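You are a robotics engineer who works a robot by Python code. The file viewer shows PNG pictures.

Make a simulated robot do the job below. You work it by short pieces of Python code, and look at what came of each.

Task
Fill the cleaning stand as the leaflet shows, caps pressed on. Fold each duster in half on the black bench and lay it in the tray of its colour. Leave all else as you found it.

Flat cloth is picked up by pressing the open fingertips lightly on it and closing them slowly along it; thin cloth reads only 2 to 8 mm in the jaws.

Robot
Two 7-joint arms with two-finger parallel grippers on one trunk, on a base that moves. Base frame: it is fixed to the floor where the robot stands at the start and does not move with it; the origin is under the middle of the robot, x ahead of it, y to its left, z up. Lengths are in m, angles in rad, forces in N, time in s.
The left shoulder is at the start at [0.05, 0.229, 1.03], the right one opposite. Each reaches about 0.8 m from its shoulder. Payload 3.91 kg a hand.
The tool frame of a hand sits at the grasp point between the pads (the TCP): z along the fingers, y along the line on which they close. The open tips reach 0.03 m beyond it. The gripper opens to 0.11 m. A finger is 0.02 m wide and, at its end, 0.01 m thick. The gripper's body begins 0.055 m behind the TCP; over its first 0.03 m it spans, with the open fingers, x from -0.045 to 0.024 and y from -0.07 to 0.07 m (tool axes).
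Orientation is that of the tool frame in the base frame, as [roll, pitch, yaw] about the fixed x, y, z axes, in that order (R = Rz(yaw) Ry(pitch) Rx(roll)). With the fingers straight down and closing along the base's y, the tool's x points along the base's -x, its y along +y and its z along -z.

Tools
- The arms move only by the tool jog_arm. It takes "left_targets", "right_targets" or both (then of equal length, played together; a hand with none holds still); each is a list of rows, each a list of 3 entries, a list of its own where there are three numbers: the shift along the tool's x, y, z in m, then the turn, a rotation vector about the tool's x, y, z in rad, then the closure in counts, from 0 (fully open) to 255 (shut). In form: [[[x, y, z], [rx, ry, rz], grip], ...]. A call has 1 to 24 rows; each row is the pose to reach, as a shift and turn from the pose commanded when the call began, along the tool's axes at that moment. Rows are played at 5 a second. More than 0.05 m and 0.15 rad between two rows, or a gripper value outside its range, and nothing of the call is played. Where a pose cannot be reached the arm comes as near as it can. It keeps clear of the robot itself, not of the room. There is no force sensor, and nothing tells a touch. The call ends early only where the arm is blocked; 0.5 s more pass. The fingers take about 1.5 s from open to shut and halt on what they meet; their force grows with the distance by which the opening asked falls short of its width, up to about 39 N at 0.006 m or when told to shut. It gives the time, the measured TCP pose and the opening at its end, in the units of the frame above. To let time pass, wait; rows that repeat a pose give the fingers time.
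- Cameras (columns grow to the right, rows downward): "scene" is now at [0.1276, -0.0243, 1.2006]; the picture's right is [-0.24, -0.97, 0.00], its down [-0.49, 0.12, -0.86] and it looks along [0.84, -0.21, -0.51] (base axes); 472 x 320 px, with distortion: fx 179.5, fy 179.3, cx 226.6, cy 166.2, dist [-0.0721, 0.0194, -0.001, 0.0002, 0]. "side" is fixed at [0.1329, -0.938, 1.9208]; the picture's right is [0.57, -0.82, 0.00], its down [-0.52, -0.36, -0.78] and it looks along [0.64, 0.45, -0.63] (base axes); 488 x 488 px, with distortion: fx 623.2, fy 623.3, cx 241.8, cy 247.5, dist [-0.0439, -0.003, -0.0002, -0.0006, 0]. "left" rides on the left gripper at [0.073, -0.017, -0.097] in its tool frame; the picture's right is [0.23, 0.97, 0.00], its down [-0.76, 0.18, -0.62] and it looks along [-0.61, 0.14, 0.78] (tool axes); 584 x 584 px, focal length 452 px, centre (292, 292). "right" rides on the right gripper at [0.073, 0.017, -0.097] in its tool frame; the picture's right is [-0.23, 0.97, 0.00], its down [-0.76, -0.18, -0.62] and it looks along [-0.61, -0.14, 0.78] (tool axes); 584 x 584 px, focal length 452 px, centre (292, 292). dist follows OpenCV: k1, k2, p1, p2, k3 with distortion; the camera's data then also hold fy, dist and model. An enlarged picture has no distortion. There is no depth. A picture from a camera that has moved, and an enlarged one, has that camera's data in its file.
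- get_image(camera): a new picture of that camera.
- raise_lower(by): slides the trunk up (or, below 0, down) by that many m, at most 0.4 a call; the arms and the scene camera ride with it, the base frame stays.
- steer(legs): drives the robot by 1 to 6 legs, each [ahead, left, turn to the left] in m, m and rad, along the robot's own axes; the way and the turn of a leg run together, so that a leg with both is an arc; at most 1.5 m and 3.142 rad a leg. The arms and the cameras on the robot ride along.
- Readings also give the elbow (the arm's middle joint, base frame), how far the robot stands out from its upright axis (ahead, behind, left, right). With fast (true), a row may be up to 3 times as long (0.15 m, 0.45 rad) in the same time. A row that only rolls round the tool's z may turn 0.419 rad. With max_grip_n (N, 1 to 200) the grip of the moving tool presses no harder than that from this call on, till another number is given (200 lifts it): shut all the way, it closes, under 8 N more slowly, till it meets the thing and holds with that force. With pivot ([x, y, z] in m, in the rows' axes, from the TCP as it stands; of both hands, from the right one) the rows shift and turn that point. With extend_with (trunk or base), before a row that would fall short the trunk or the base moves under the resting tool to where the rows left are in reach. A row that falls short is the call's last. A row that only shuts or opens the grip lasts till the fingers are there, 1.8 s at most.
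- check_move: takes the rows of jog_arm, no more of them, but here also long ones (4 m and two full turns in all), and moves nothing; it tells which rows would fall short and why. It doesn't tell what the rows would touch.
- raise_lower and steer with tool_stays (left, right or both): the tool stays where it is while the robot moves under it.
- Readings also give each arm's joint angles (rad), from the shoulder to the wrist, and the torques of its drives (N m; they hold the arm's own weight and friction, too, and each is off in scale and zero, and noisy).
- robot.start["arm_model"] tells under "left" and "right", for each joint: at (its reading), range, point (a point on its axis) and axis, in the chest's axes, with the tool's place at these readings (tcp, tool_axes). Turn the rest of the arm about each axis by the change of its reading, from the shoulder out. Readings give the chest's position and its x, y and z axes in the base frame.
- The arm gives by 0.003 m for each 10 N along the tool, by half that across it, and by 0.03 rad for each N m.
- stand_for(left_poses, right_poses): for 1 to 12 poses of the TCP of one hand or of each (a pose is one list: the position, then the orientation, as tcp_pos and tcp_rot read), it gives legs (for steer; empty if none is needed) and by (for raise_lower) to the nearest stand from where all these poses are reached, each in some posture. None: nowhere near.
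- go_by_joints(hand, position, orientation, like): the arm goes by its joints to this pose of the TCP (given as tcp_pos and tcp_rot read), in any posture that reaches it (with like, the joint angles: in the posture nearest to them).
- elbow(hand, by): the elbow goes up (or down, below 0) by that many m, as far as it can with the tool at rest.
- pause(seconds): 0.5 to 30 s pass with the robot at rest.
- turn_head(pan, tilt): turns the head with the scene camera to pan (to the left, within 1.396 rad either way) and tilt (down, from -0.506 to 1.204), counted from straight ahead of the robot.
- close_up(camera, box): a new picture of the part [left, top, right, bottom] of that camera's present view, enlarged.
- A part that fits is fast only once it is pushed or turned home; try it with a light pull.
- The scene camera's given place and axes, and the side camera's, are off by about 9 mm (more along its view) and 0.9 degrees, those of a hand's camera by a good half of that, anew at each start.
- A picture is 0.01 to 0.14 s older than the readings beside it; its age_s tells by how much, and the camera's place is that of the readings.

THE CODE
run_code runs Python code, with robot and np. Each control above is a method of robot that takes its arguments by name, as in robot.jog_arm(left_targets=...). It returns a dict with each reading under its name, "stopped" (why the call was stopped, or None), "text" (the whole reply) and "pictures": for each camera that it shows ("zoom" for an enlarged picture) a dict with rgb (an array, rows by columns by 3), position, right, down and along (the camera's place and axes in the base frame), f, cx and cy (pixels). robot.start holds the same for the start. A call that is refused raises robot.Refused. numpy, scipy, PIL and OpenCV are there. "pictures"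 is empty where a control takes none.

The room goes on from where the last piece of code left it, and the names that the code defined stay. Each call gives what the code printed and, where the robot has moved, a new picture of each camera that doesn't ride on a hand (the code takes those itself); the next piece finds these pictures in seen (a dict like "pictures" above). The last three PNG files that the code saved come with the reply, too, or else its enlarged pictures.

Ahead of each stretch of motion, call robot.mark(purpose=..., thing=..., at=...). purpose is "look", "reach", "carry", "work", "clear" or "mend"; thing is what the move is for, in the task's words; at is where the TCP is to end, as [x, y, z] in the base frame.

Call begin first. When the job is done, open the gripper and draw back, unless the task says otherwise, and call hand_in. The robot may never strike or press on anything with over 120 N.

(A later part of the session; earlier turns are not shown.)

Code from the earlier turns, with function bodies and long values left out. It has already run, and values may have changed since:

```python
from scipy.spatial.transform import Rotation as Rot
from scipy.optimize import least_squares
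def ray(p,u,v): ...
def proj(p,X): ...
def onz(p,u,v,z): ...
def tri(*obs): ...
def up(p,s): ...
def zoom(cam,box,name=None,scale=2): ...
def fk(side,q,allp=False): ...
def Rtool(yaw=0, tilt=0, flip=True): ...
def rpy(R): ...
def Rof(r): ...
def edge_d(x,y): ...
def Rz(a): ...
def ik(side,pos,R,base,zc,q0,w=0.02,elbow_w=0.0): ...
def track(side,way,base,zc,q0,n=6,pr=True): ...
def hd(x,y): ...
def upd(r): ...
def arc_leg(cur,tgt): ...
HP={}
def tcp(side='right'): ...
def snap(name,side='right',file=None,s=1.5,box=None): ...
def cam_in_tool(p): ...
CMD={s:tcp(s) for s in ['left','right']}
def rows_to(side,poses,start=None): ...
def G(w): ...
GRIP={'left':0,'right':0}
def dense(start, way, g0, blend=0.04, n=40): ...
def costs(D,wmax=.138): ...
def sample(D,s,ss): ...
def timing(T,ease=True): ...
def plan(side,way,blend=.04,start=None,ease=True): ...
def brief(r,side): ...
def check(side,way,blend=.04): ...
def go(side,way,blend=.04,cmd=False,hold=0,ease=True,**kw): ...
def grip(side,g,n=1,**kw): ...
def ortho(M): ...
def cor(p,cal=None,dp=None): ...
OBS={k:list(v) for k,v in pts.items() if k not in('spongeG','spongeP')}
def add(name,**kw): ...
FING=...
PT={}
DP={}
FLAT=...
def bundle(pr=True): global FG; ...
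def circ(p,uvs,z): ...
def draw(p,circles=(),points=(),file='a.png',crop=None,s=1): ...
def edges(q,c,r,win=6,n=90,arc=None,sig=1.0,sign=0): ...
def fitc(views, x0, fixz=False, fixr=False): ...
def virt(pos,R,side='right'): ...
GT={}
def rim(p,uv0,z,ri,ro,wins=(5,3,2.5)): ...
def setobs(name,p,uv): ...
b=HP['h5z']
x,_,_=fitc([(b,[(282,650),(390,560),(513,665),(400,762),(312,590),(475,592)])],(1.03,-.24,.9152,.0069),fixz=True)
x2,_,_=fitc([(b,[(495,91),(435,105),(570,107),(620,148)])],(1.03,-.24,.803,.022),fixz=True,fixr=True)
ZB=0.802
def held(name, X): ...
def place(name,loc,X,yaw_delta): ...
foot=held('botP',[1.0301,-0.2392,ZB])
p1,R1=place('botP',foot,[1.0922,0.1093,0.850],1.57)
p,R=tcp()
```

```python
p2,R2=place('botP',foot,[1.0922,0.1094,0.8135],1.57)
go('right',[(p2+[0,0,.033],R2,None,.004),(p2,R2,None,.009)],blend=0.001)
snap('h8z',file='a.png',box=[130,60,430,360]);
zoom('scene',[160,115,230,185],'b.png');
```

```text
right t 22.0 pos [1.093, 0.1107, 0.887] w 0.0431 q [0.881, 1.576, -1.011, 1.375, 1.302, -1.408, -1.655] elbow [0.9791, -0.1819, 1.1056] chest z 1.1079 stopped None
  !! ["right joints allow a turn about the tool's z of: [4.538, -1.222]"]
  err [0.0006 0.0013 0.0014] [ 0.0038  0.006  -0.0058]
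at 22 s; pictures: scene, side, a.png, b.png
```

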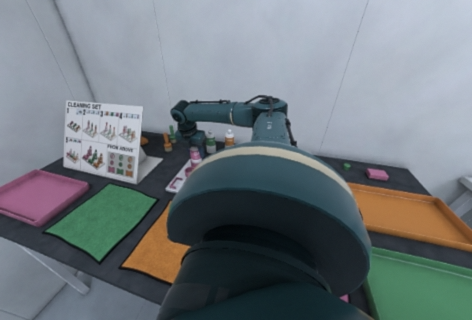

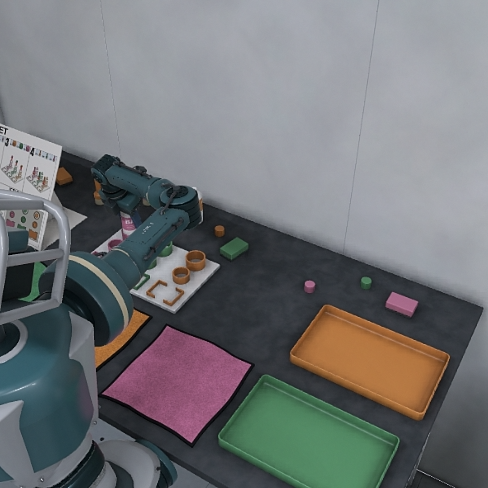

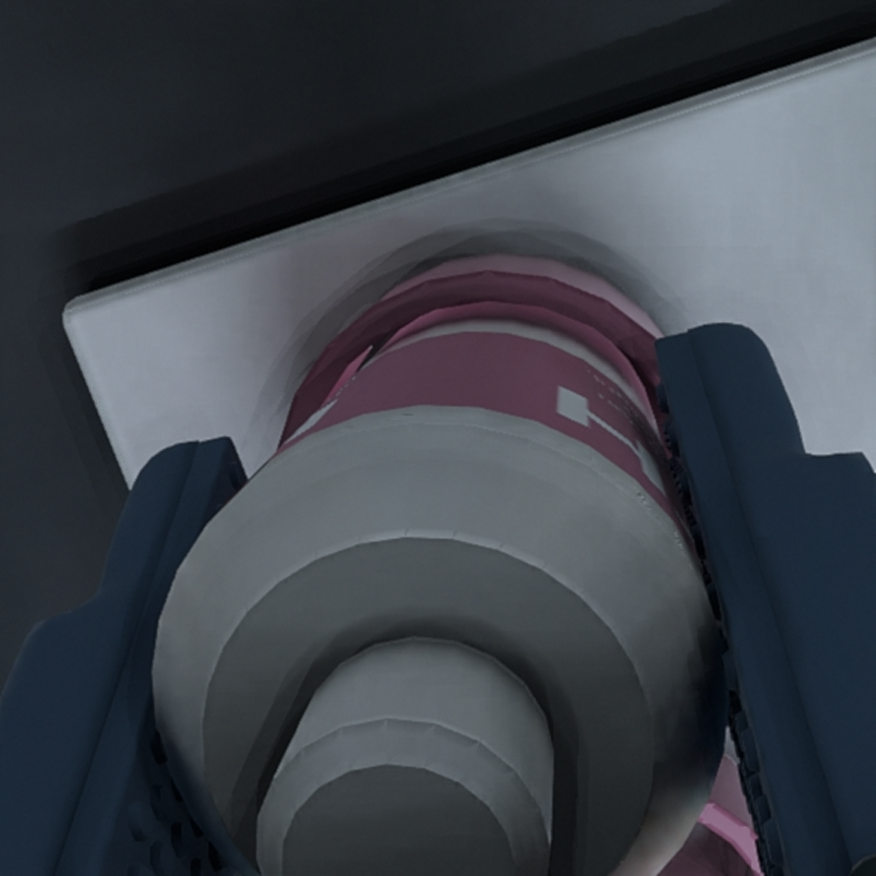

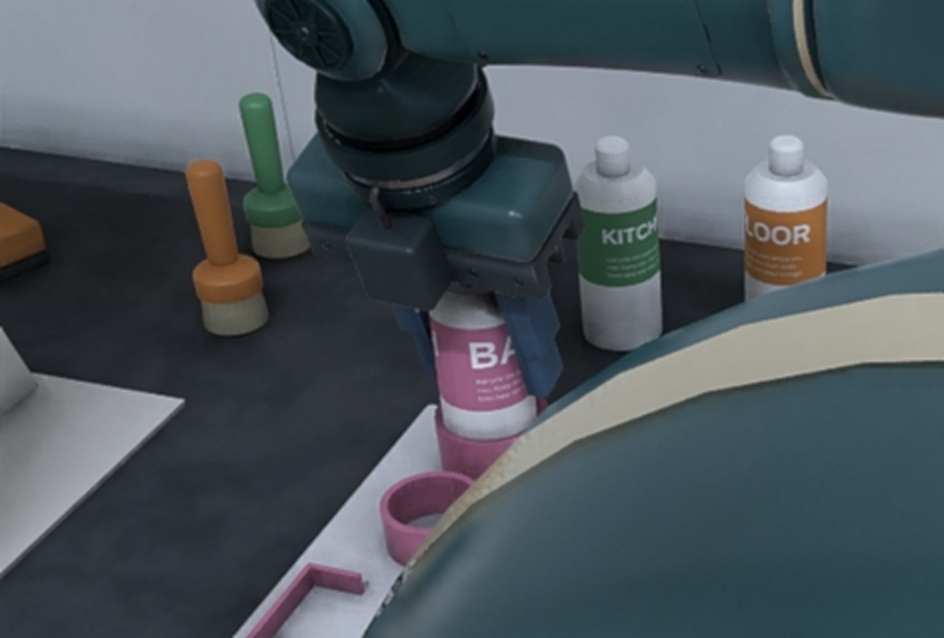

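```python
def mid(side,k=.5):
    p,R=tcp(side); pc,Rc=CMD[side]
    if np.linalg.norm(p-pc)>.006: return p,R
    return pc+k*(p-pc), Rot.from_rotvec(k*Rot.from_matrix(R@Rc.T).as_rotvec()).as_matrix()@Rc
def brief(r,side):
    print(side,'t',r['clock'],'pos',r[side+'_tcp_pos'],'w',r[side+'_width'],'q',r[side+'_joint angles'],'elbow',r[side+'_elbow'],'chest z',r['chest position'][2],'stopped',r['stopped'])
    extra=[l for l in r['text'].split('\n') if l.split(':')[0] not in robot.start and 'allow a turn' not in l]
    if extra: print('  !!',extra)
def play(side,poses,start,**kw):
    k=int(np.ceil(len(poses)/24)); n=int(np.ceil(len(poses)/k))
    for i in range(0,len(poses),n):
        ch=poses[i:i+n]
        r=upd(robot.jog_arm(**{side+'_targets':rows_to(side,ch,start)},**kw))
        start=ch[-1][:2]; CMD[side]=start; GRIP[side]=ch[-1][2]
        if r['stopped'] or 'short' in r['text']: break
    brief(r,side); p,R=tcp(side)
    print('  err',(p-start[0]).round(4),Rot.from_matrix(R@start[1].T).as_rotvec().round(4))
    if r['stopped'] or 'short' in r['text']: raise RuntimeError(r['text'])
    return r
def go(side,way,blend=.04,k=.5,hold=0,ease=True,**kw):
    start=mid(side,k) if k else CMD[side]
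    poses=plan(side,way,blend,start,ease); poses+=[poses[-1]]*hold
    return play(side,poses,start,**kw)
def release(side,w,dz=0):
    p,R=CMD[side]; p1=p+[0,0,dz]
    return play(side,([(p1,R,GRIP[side])] if dz else [])+[(p1,R,G(w))],CMD[side])
RG=Rtool(.35,.5)
w=[([1.093,0.11,0.975],R2),([1.222,0.104,0.975],RG,G(.072))]
t=check('right',w+[([1.244,.112,.878],RG),([1.244,.112,.98],RG),([1.099,0,.96],Rtool(.2,.5)),([1.099,0,.889],Rtool(.2,.5))])
if 'every' in t:
    release('right',.066,-.0015)
    robot.mark(purpose='reach',thing='green bottle',at=[1.244,0.112,0.878])
    go('right',w)
    snap('h9',file='a.png')
```

```text
14 every row is in reach
right t 22.9 pos [1.0924, 0.1108, 0.8833] w 0.0662 q [0.876, 1.576, -1.016, 1.377, 1.302, -1.4, -1.651] elbow [0.9804, -0.1822, 1.1076] chest z 1.1078 stopped None
  err [ 0.      0.0014 -0.0008] [ 0.0038  0.006  -0.0028]
right t 24.9 pos [1.2221, 0.1047, 0.9754] w 0.0727 q [0.976, 1.564, -0.836, 1.002, 1.162, -1.314, -2.396] elbow [0.9775, -0.1806, 1.1085] chest z 1.1078 stopped None
  err [0.0001 0.0007 0.0004] [0.0004 0.0055 0.0022]
at 25 s; pictures: scene, side, a.png
```

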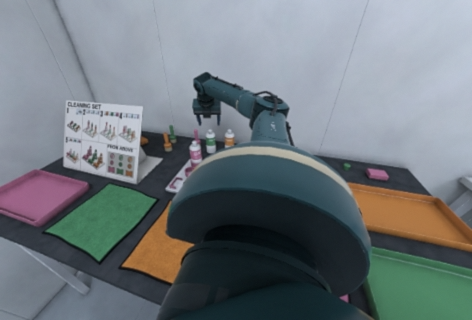

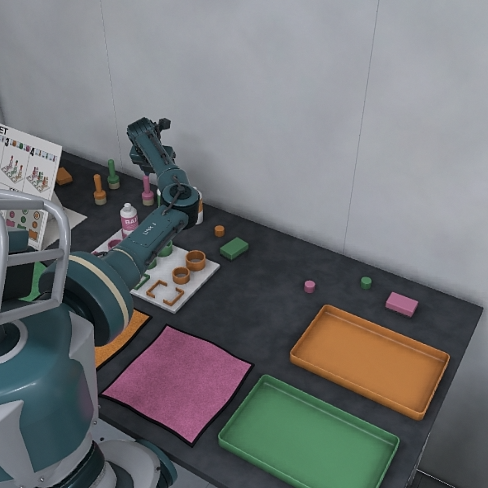

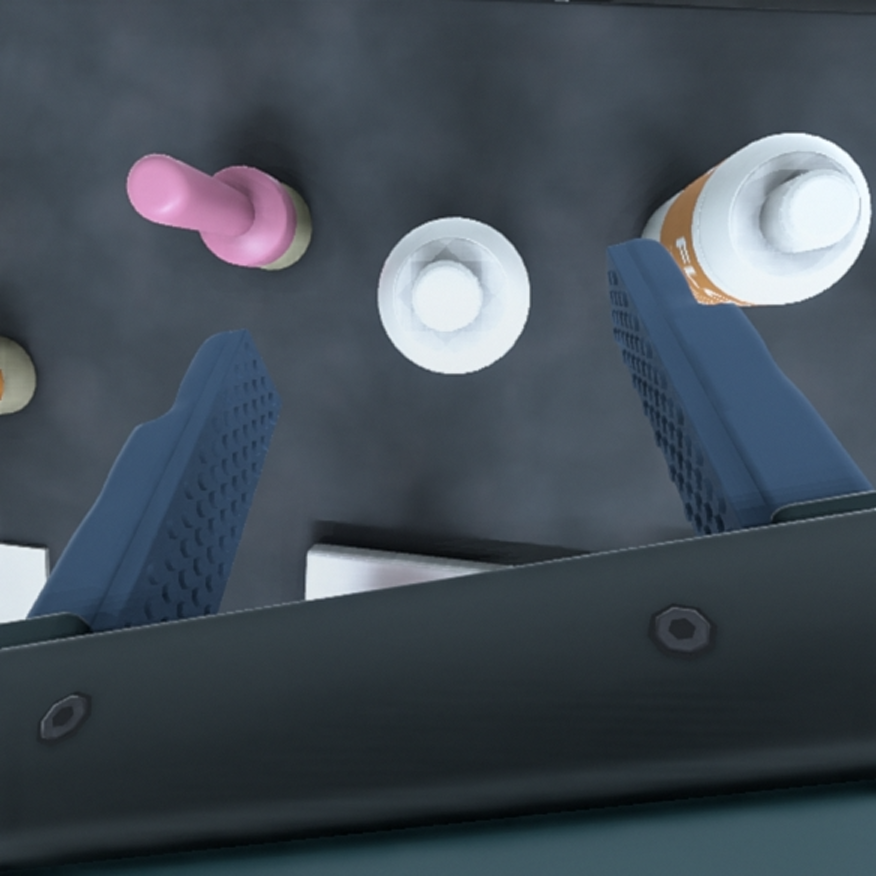

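```python
def disc(p,uv0,z,r,wins=(8,4,3),sign=0,arc=None,fixr=False):
    q=cor(p); c=onz(q,*uv0,z)
    for w in wins:
        E=edges(q,c,r,w,n=120,sig=.8,sign=sign,arc=arc)
        x,m,n=fitc([(p,E)],np.r_[c,r],fixz=True,fixr=fixr); c=x[:3]; r=x[3]
    return x,m,n
h=HP['h9']
x,m,n=disc(h,(454,295),.892,.022,sign=-1); print(x,m,n)
print('O',onz(cor(h),825,207,.9153),'brushP',onz(cor(h),157,188,.896))
setobs('bottleG top',h,(447,297)); setobs('bottleO top',h,(826,207))
add('stand BL top',h6=(179,102),h9=(307,551),h7z=(120,296),h8z=(64,307)); FLAT[0].append('stand BL top')
bundle(['ring','bottle','stand'])
x,m,n=disc(h,(454,295),.892,.022,sign=-1); print(x,m,n)
BG=x[:2]
go('right',[(np.r_[BG,.935]+[-.007,-.002,0],RG,G(.068)),(np.r_[BG,.878],RG,G(.064),.03)])
snap('h10z',file='a.png',box=[130,130,430,430]);
```

```text
[1.2428 0.1116 0.892  0.0221] 0.059 120
O [1.2757 0.0253 0.9153] brushP [1.2612 0.2006 0.896 ]
right [-0.0063  0.0011  0.0015 -0.0017  0.0022  0.0076] +- [0.0008 0.0004 0.0014 0.002  0.0025 0.0015]
left [-0. -0.  0.  0. -0. -0.] +- [0.003 0.003 0.003 0.005 0.005 0.005]
side [-0.0058 -0.001  -0.0015 -0.0082  0.0068 -0.0073] +- [0.0045 0.0045 0.0037 0.0028 0.0027 0.0021]
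scene [ 0.0031  0.0065  0.0009 -0.0208 -0.0087 -0.0035] +- [0.0035 0.0038 0.0028 0.0036 0.0033 0.0023]
fing [ 0.0094  0.0292 -0.0094  0.029   0.0009]
stand FL top [0.9167 0.1532 0.8119] +- [0.001  0.0011 0.0019]
stand FR top [ 0.9375 -0.1753  0.8118] +- [0.0012 0.001  0.0019]
stand BR top [ 1.1454 -0.1623  0.8118] +- [0.001  0.0008 0.0019]
bottleG top [1.2426 0.1107 0.9152] +- [0.0007 0.0006 0.0018]
bottleO top [1.2756 0.0253 0.9152] +- [0.0008 0.0006 0.0018]
bottleP top [ 1.0294 -0.2388  0.9149] +- [0.0004 0.0005 0.0017]
ringP [1.0925 0.1095 0.8422] +- [0.0006 0.0006 0.0018]
ringG [ 1.0993 -0.0003  0.8422] +- [0.0006 0.0005 0.0017]
ringO [ 1.1064 -0.1099  0.8422] +- [0.0007 0.0007 0.0018]
sringP [1.0261 0.1051 0.8364] +- [0.0013 0.0011 0.0018]
sringG [ 1.0335 -0.0044  0.8364] +- [0.0006 0.0005 0.0017]
sringO [ 1.0403 -0.1143  0.8365] +- [0.0006 0.0007 0.0018]
stand BL top [1.1251 0.1664 0.8117] +- [0.0005 0.0005 0.0019]
rms 1.1544913543401958 [('fO BR', 535, 408, array([0.2, 3.6]))]
[1.2428 0.1116 0.892  0.0221] 0.035 120
right t 26.1 pos [1.2423, 0.1131, 0.8785] w 0.0641 q [0.874, 1.452, -0.998, 0.806, 1.271, -1.035, -2.41] elbow [0.9717, -0.1522, 1.0877] chest z 1.112 stopped None
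  err [-0.0005  0.0015  0.0005] [ 0.0028 -0.0011  0.0032]
at 26 s; pictures: scene, side, a.png
```

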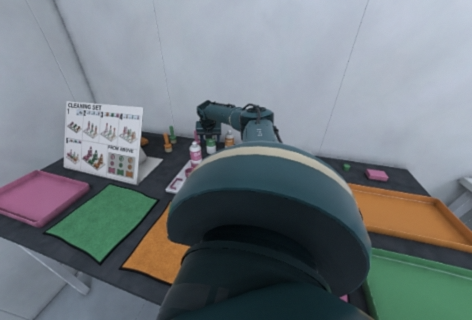

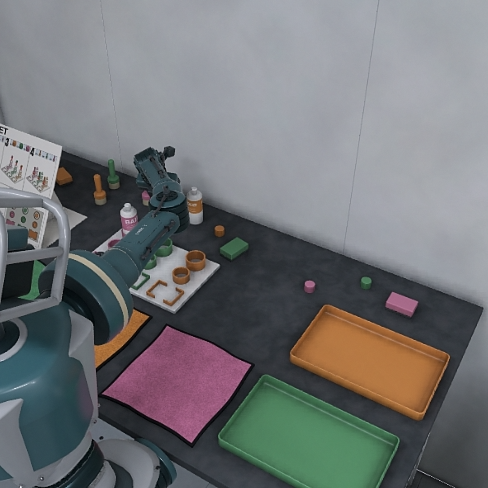

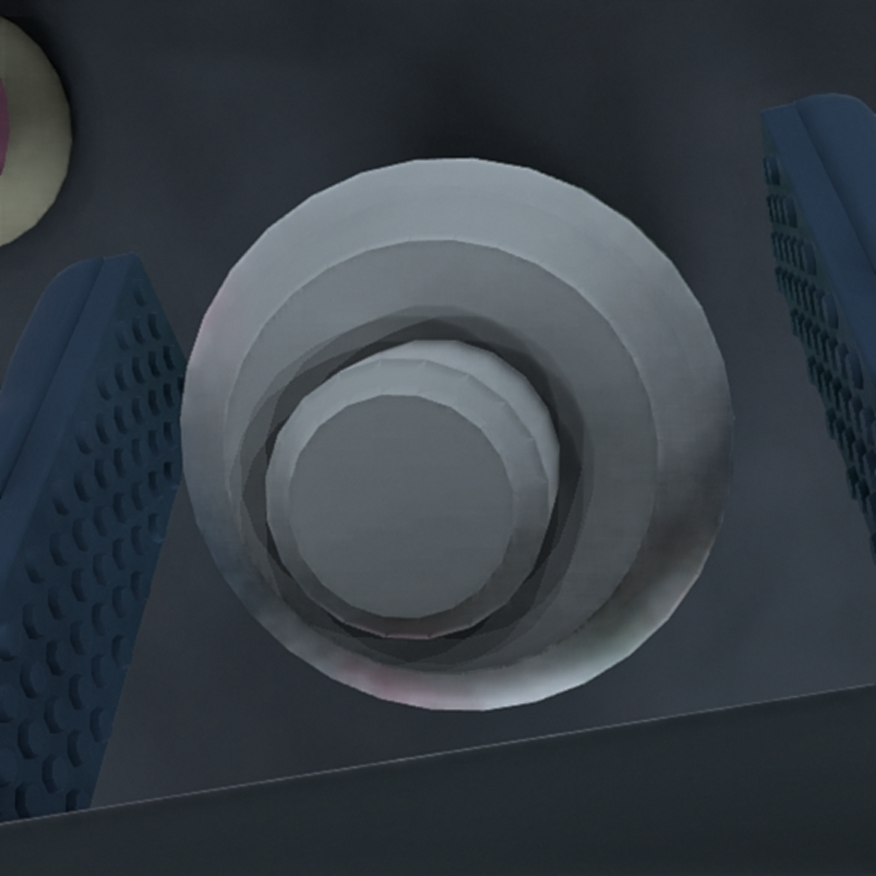

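```python
r=grip('right',255)
GT['botG']=tcp()
h=snap('h11z',file='a.png',box=[130,130,430,430])
xt,m,n=disc(h,(385,510),.9155,.007,wins=(25,10,4)); print(xt,m,n)
xb,m,n=disc(h,(445,437),.892,.022,wins=(20,8,4)); print(xb,m,n,h['tcp'])
draw(h,[(xt[:3],xt[3]),(xb[:3],xb[3])]);
```

```text
right t 27.2 pos [1.2424, 0.1129, 0.8785] w 0.0434 q [0.874, 1.454, -0.998, 0.806, 1.271, -1.035, -2.41] elbow [0.9717, -0.1522, 1.0877] chest z 1.1119 stopped None
[1.2424 0.1131 0.9155 0.007 ] 0.017 117
[1.2426 0.1131 0.892  0.022 ] 0.037 117 [1.2424 0.1129 0.8785]
at 27 s; pictures: scene, side, a.png
```

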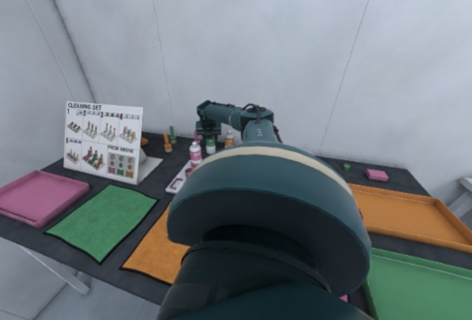

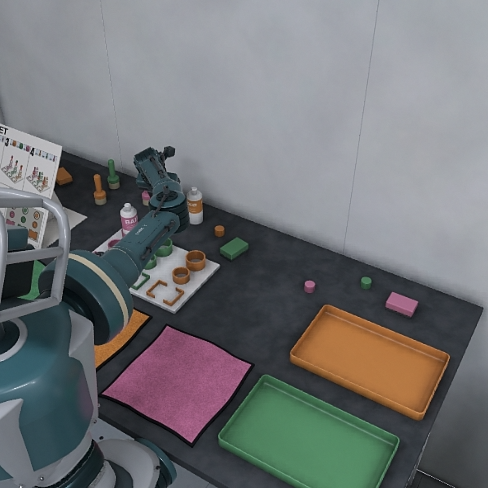

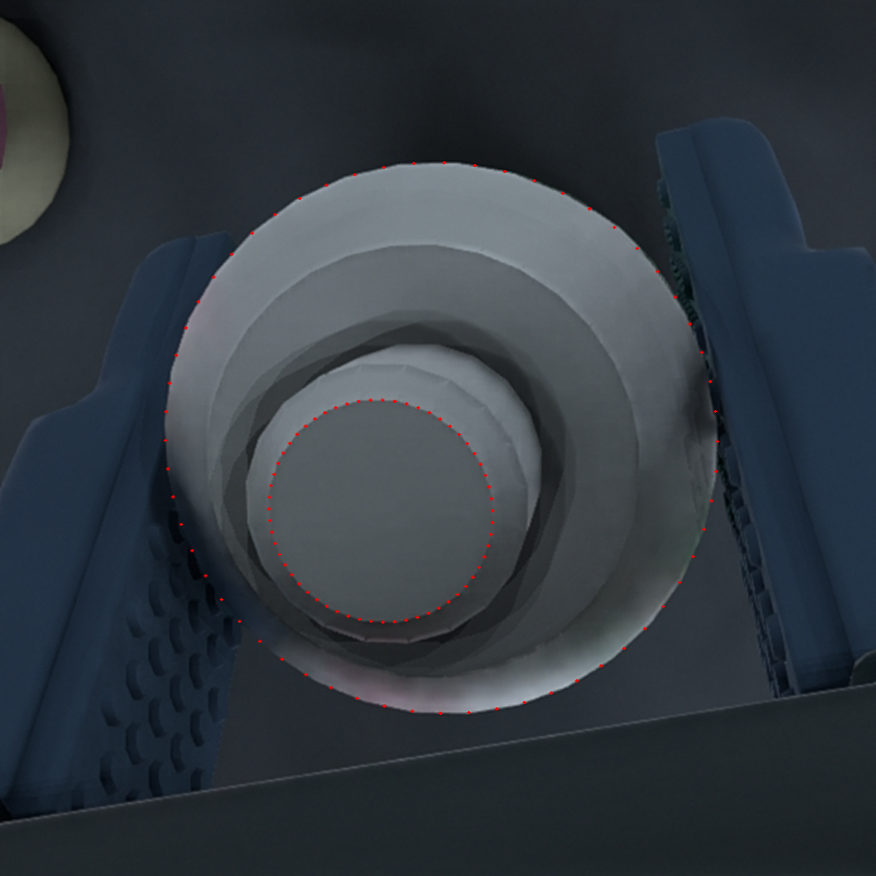

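```python
ZB=0.8015; ZP=0.812
foot=held('botG',[1.2426,0.1131,ZB])
tgt=np.r_[PT['ringG'][:2],0.850]
p1,R1=place('botG',foot,tgt,-.2)
robot.mark(purpose='carry',thing='green bottle',at=[1.099,0.0,0.889])
p0=tcp()[0]
go('right',[(p0+[-.005,0,.075],RG),(p1+[0,0,.025],R1),(p1,R1,None,.025)],blend=.03)
p,R=tcp(); print('foot',p+R@foot, 'axis',R@GT['botG'][1].T@[0,0,1])
h=snap('h12',file='b.png')
draw(h,[(PT['ringG'],.0268),(PT['sringG'],.0228),(PT['ringO'],.0268),(PT['sringO'],.0228)],file='a.png');
```

```text
right t 29.2 pos [1.0985, -0.0015, 0.9268] w 0.0433 q [0.934, 2.035, -1.255, 1.857, 1.236, -1.169, -1.625] elbow [0.9609, -0.2973, 1.1874] chest z 1.109 stopped None
  err [-0.0006 -0.001  -0.0002] [-0.0031  0.0016 -0.0005]
foot [ 1.0986 -0.0016  0.8498] axis [0.0016 0.0031 1.    ]
at 29 s; pictures: scene, side, b.png, a.png
```

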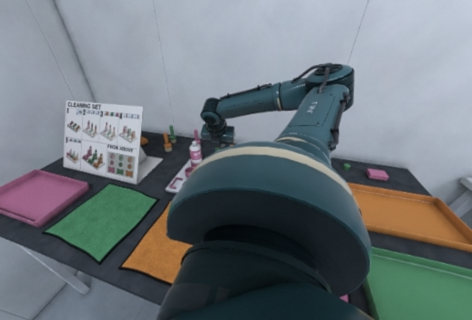

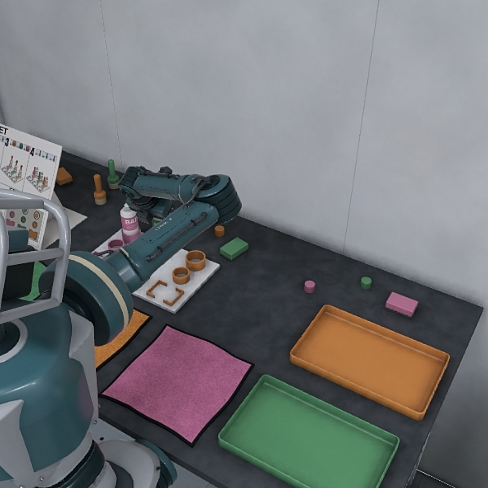

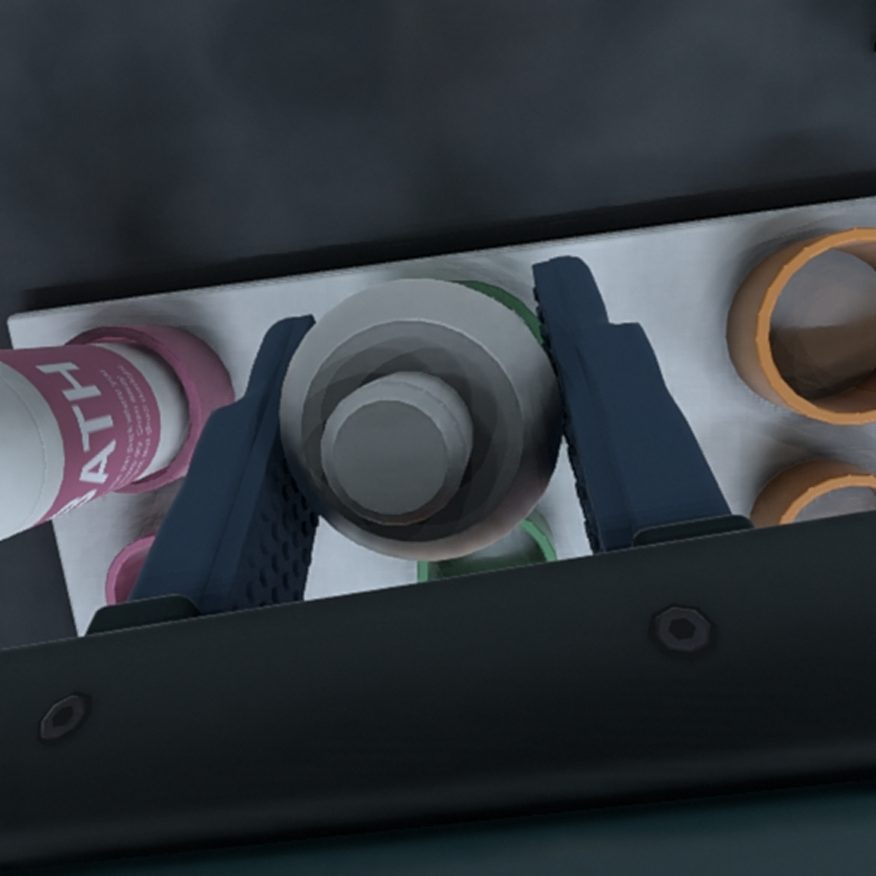

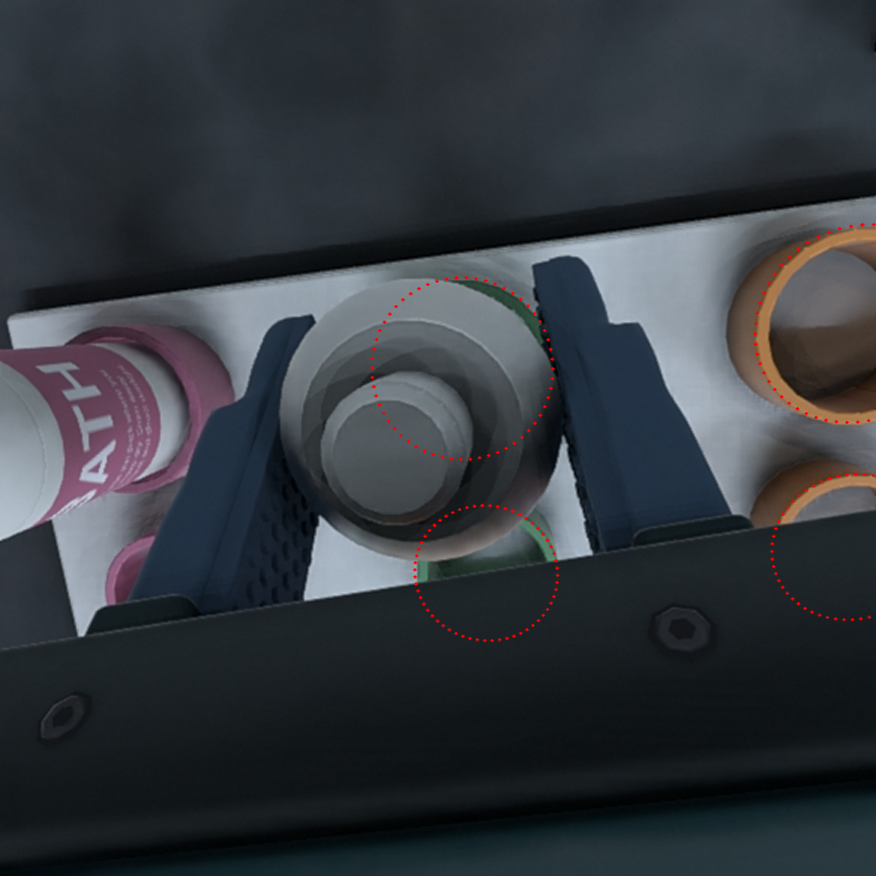

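```python
p2,R2=place('botG',foot,np.r_[PT['ringG'][:2]+[-.0003,0],ZP+.0005],-.2)
go('right',[(p2+[0,0,.034],R2,None,.004),(p2,R2,None,.009)],blend=0.001,k=.6)
h=snap('h13z',file='a.png',box=[130,130,430,430])
xt,m,n=disc(h,(385,510),h['tcp'][2]+.037,.007,wins=(15,10,4)); print(xt,m,n)
RO=Rtool(.3,.5)
w=[(np.r_[p2[:2],0.978],R2),([1.254,0.02,0.975],RO,G(.072))]
t=check('right',w+[([1.2756,.025,.878],RO),([1.27,.025,.955],RO),([1.106,-.11,.952],Rtool(.1,.5)),([1.106,-.11,.889],Rtool(.1,.5))])
```

```text
right t 30.8 pos [1.1, 0.0, 0.8917] w 0.0433 q [0.932, 1.991, -1.347, 1.841, 1.171, -1.096, -1.562] elbow [0.9667, -0.2881, 1.1792] chest z 1.1088 stopped None
  err [0.0012 0.0005 0.0022] [-0.001  -0.0002 -0.0006]
[1.1001 0.0003 0.9287 0.007 ] 0.029 120
15 every row is in reach
at 31 s; pictures: scene, side, a.png
```

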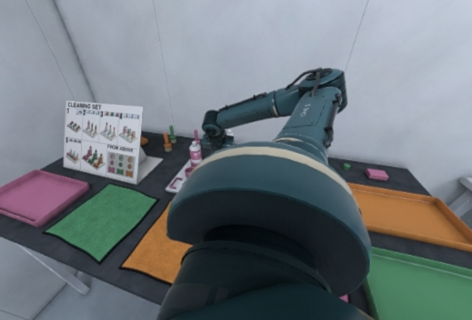

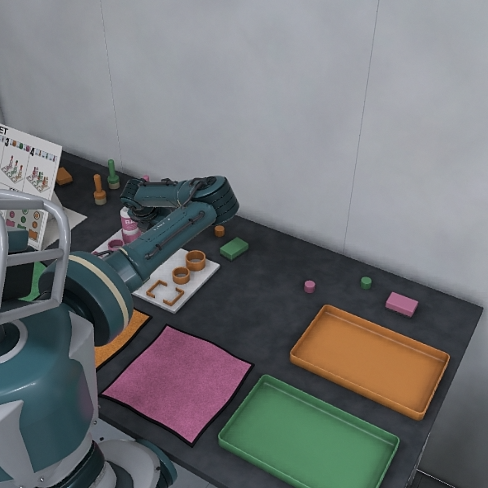

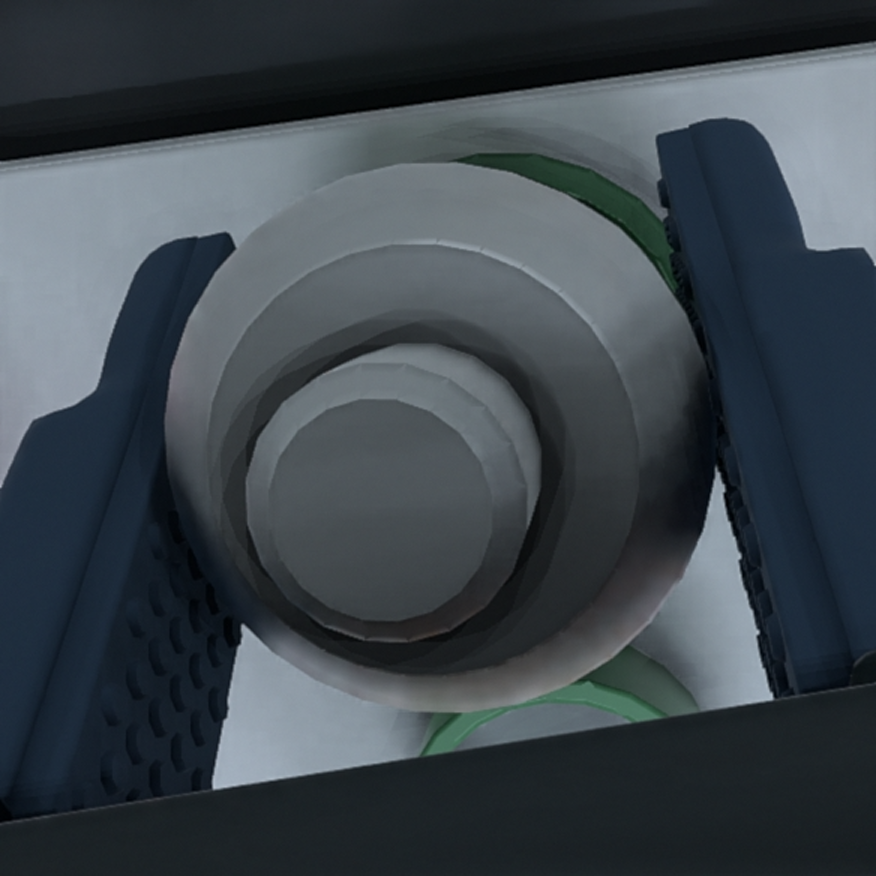

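```python
release('right',.066,-.0015)
robot.mark(purpose='reach',thing='orange bottle',at=[1.276,0.025,0.878])
go('right',w)
h=snap('h14',file='b.png')
x,m,n=disc(h,proj(cor(h),np.r_[PT['bottleO top'][:2],.892]),.892,.022,sign=-1); print(x,m,n)
BO=x[:2]
if np.linalg.norm(BO-PT['bottleO top'][:2])<.003:
    go('right',[(np.r_[BO,.935]+[-.007,-.002,0],RO,G(.068)),(np.r_[BO,.878],RO,G(.064),.03)])
    r=grip('right',255)
    GT['botO']=tcp()
    h=snap('h15z',box=[130,130,430,430])
    xt,m,n=disc(h,(385,510),.9155,.007,wins=(25,10,4)); print(xt,m,n)
    xb,m,n=disc(h,(445,437),.892,.022,wins=(20,8,4)); print(xb,m,n,h['tcp'])
    draw(h,[(xt[:3],xt[3]),(xb[:3],xb[3])]);
```

```text
right t 31.6 pos [1.0995, -0.001, 0.8874] w 0.0667 q [0.929, 1.988, -1.356, 1.841, 1.164, -1.086, -1.553] elbow [0.9644, -0.287, 1.1793] chest z 1.1086 stopped None
  err [ 0.0007 -0.0005 -0.0006] [-0.001  -0.0002 -0.0006]
right t 33.5 pos [1.2547, 0.0209, 0.9744] w 0.0725 q [0.976, 1.801, -1.091, 1.084, 1.412, -1.152, -2.416] elbow [0.9775, -0.2373, 1.1502] chest z 1.1088 stopped None
  err [ 0.0007  0.0009 -0.0006] [0.0016 0.0026 0.0002]
[1.2759 0.026  0.892  0.0221] 0.066 120
right t 34.8 pos [1.2748, 0.0248, 0.8798] w 0.0636 q [0.901, 1.662, -1.3, 0.894, 1.55, -0.89, -2.45] elbow [0.9805, -0.2038, 1.1201] chest z 1.1089 stopped None
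  err [-0.0011 -0.0012  0.0018] [-0.0019 -0.0016 -0.0012]
right t 35.9 pos [1.2748, 0.0252, 0.8799] w 0.0433 q [0.901, 1.662, -1.299, 0.892, 1.546, -0.89, -2.449] elbow [0.9829, -0.2044, 1.12] chest z 1.1088 stopped None
[1.2736 0.0255 0.9155 0.0071] 0.018 119
[1.274  0.0252 0.892  0.0222] 0.04 112 [1.2748 0.0252 0.8799]
at 36 s; pictures: scene, side, b.png, a.png
```

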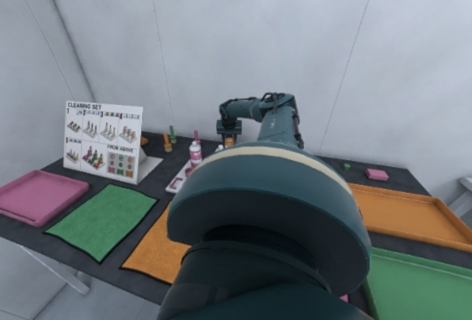

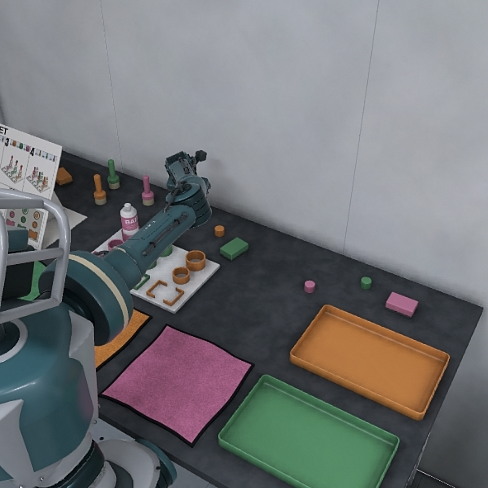

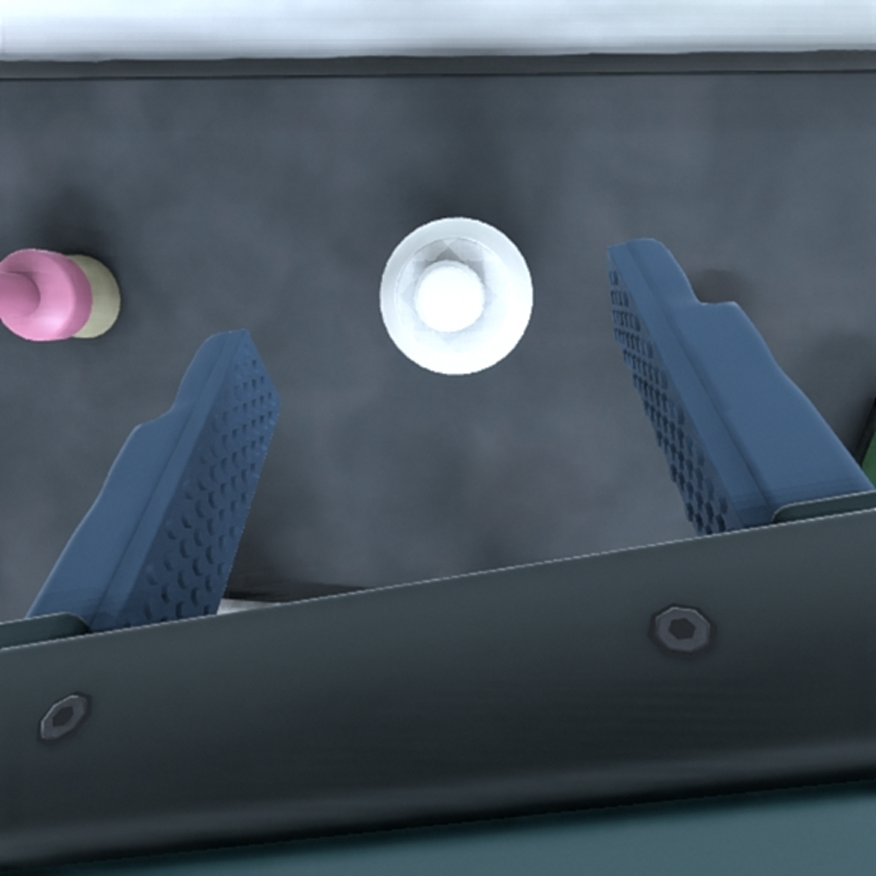

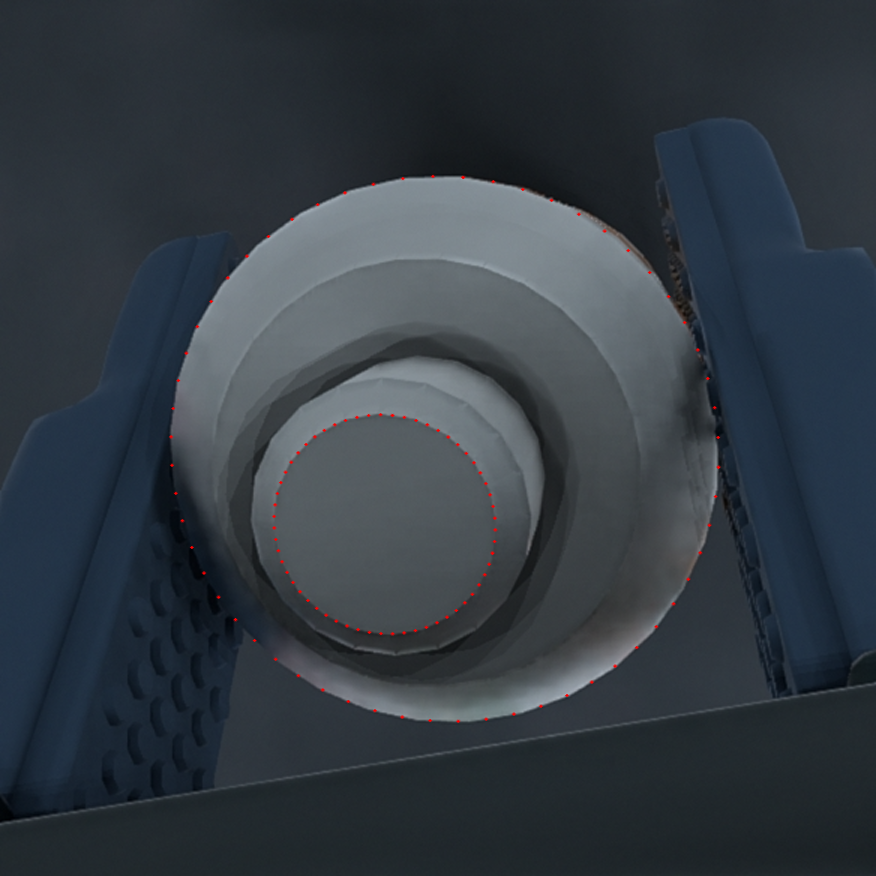

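```python
foot=held('botO',[1.2741,0.0252,ZB])
tgt=np.r_[PT['ringO'][:2],0.850]
p1,R1=place('botO',foot,tgt,-.2)
robot.mark(purpose='carry',thing='orange bottle',at=[1.106,-0.11,0.889])
p0=tcp()[0]
go('right',[(p0+[-.005,-.005,.075],RO),(p1+[0,0,.025],R1),(p1,R1,None,.025)],blend=.03)
p,R=tcp(); print('foot',p+R@foot, 'axis',R@GT['botO'][1].T@[0,0,1],tgt)
h=snap('h16')
draw(h,[(PT['ringG'],.0268),(PT['sringG'],.0228),(PT['ringO'],.0268),(PT['sringO'],.0228)],[PT['stand BR top']],file='a.png');
```

```text
right t 37.9 pos [1.1088, -0.1094, 0.9273] w 0.0433 q [0.993, 2.337, -1.468, 2.002, 1.253, -0.993, -1.691] elbow [0.9172, -0.3717, 1.2233] chest z 1.1084 stopped None
  err [ 0.0017  0.0007 -0.0011] [-0.0018  0.0008  0.004 ]
foot [ 1.108  -0.1094  0.8489] axis [0.0008 0.0018 1.    ] [ 1.1064 -0.1099  0.85  ]
at 38 s; pictures: scene, side, a.png
```

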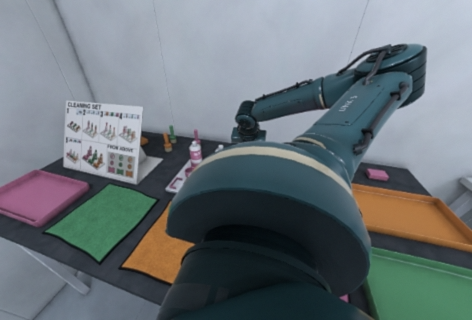

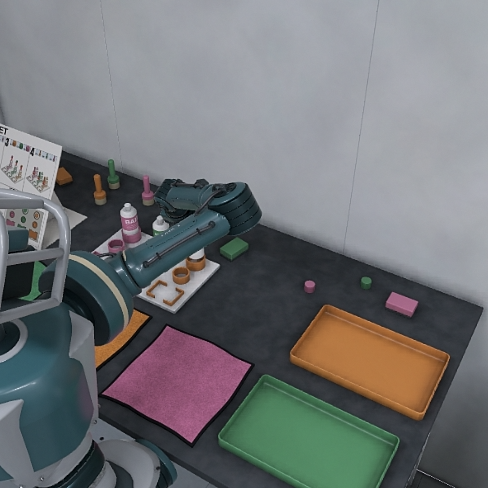

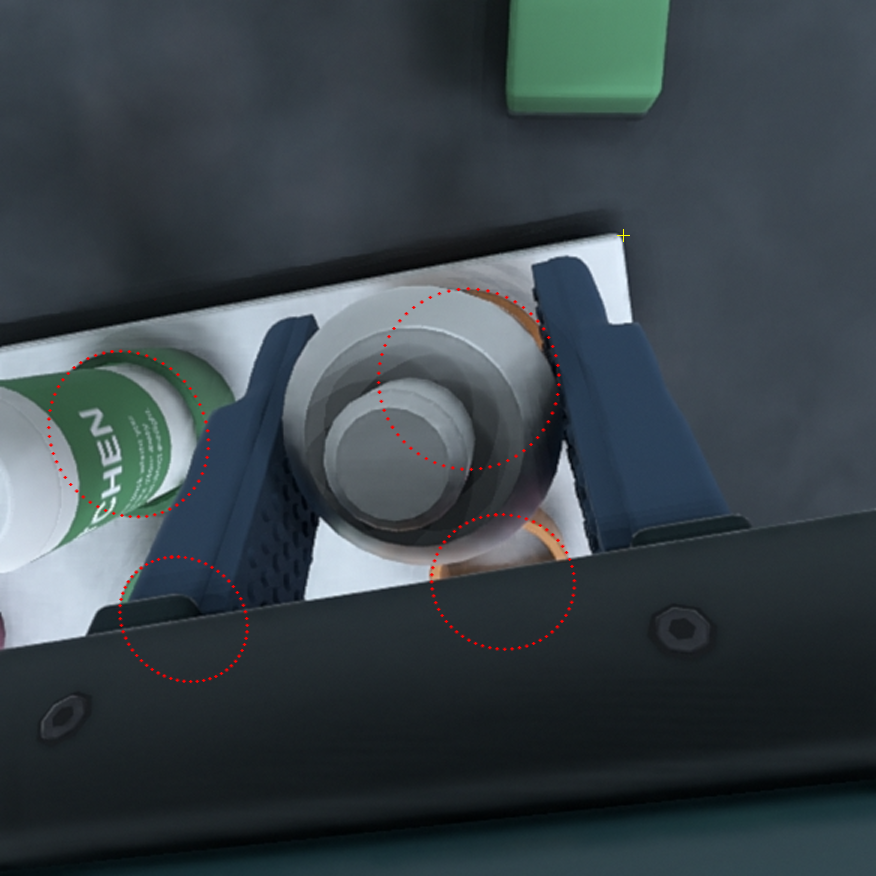

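```python
p2,R2=place('botO',foot,np.r_[PT['ringO'][:2]+[-.0002,.0003],ZP+.0005],-.2)
go('right',[(p2+[0,0,.034],R2,None,.004),(p2,R2,None,.009)],blend=0.001,k=.8)
h=snap('h17z',file='a.png',box=[130,130,430,430])
xt,m,n=disc(h,(385,524),h['tcp'][2]+.0356,.007,wins=(15,10,4)); print(xt,m,n)
RC=Rtool(.2,.45)
def tip_pose(X,R,s=.021): return np.array(X)-R@[0,0,s]
pc=tip_pose([1.266,-.071,.8135],RC); print(pc)
w=[(np.r_[p2[:2],0.978],R2),([1.19,-.09,.975],RC,G(.06)),(pc+[-.012,-.002,.06],RC,G(.055))]
t=check('right',w+[(pc,RC),(pc+[0,0,.12],RC),([1.097,-.11,.965],Rtool(.1,.45)),([1.097,-.11,.935],Rtool(.1,.45))])
```

```text
right t 39.6 pos [1.1061, -0.1101, 0.8928] w 0.0433 q [0.991, 2.285, -1.564, 2.0, 1.154, -0.929, -1.587] elbow [0.9277, -0.3618, 1.2122] chest z 1.1085 stopped None
  err [-0.0008 -0.0003  0.0019] [-0.0005 -0.0041 -0.0075]
[ 1.1049 -0.1096  0.9284  0.0071] 0.017 117
[ 1.257  -0.0728  0.8324]
14 every row is in reach
at 40 s; pictures: scene, side, a.png
```

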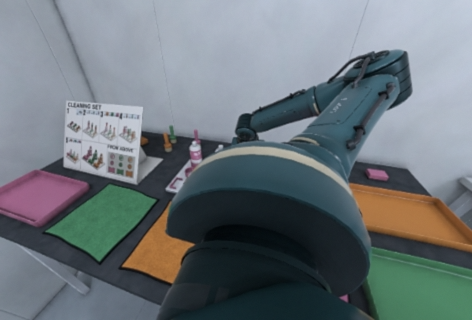

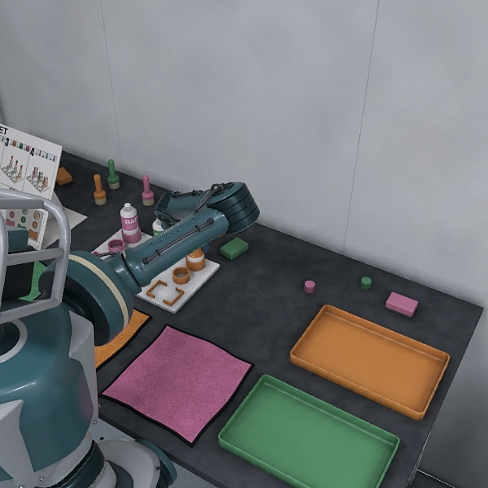

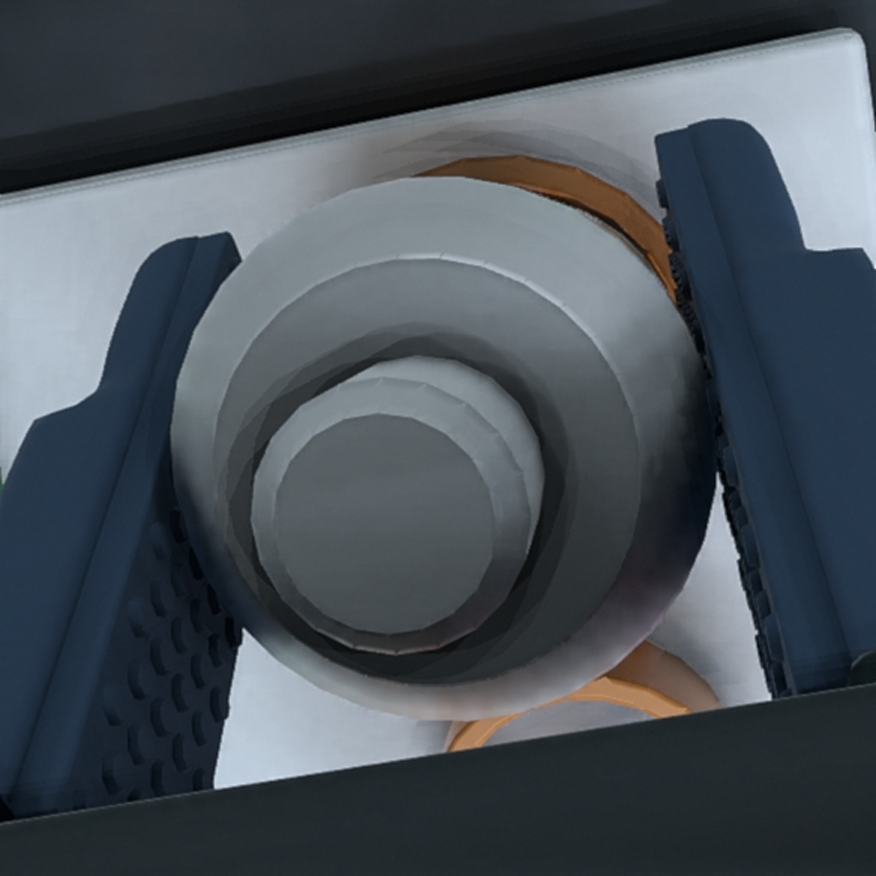

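```python
release('right',.066,-.0015)
h=snap('h18z',box=[130,130,430,430])
xt,m,n=disc(h,(385,520),.926,.007,wins=(25,10,4)); print('neck O',xt,m,n); NECK={'O':xt}
robot.mark(purpose='reach',thing='orange cap',at=pc.tolist())
go('right',w)
h=snap('h19',file='a.png')
uv=proj(cor(h),[1.266,-.071,.815])/1.5
h=snap('h19z',file='b.png',box=[int(uv[0]-60),int(uv[1]-60),int(uv[0]+60),int(uv[1]+60)])
```

```text
right t 40.5 pos [1.106, -0.1104, 0.8909] w 0.0661 q [0.991, 2.279, -1.573, 1.997, 1.148, -0.923, -1.581] elbow [0.9289, -0.3622, 1.215] chest z 1.1084 stopped None
  err [-0.0009 -0.0006  0.0015] [ 0.0002 -0.002  -0.007 ]
neck O [ 1.1043 -0.1099  0.926   0.0074] 0.03 119
right t 42.4 pos [1.2429, -0.074, 0.8931] w 0.055 q [1.026, 1.991, -1.539, 1.288, 1.567, -0.862, -2.279] elbow [0.9646, -0.2931, 1.1679] chest z 1.111 stopped None
  err [-0.0021  0.0008  0.0007] [ 0.0018 -0.0017  0.0017]
at 42 s; pictures: scene, side, a.png, b.png
```

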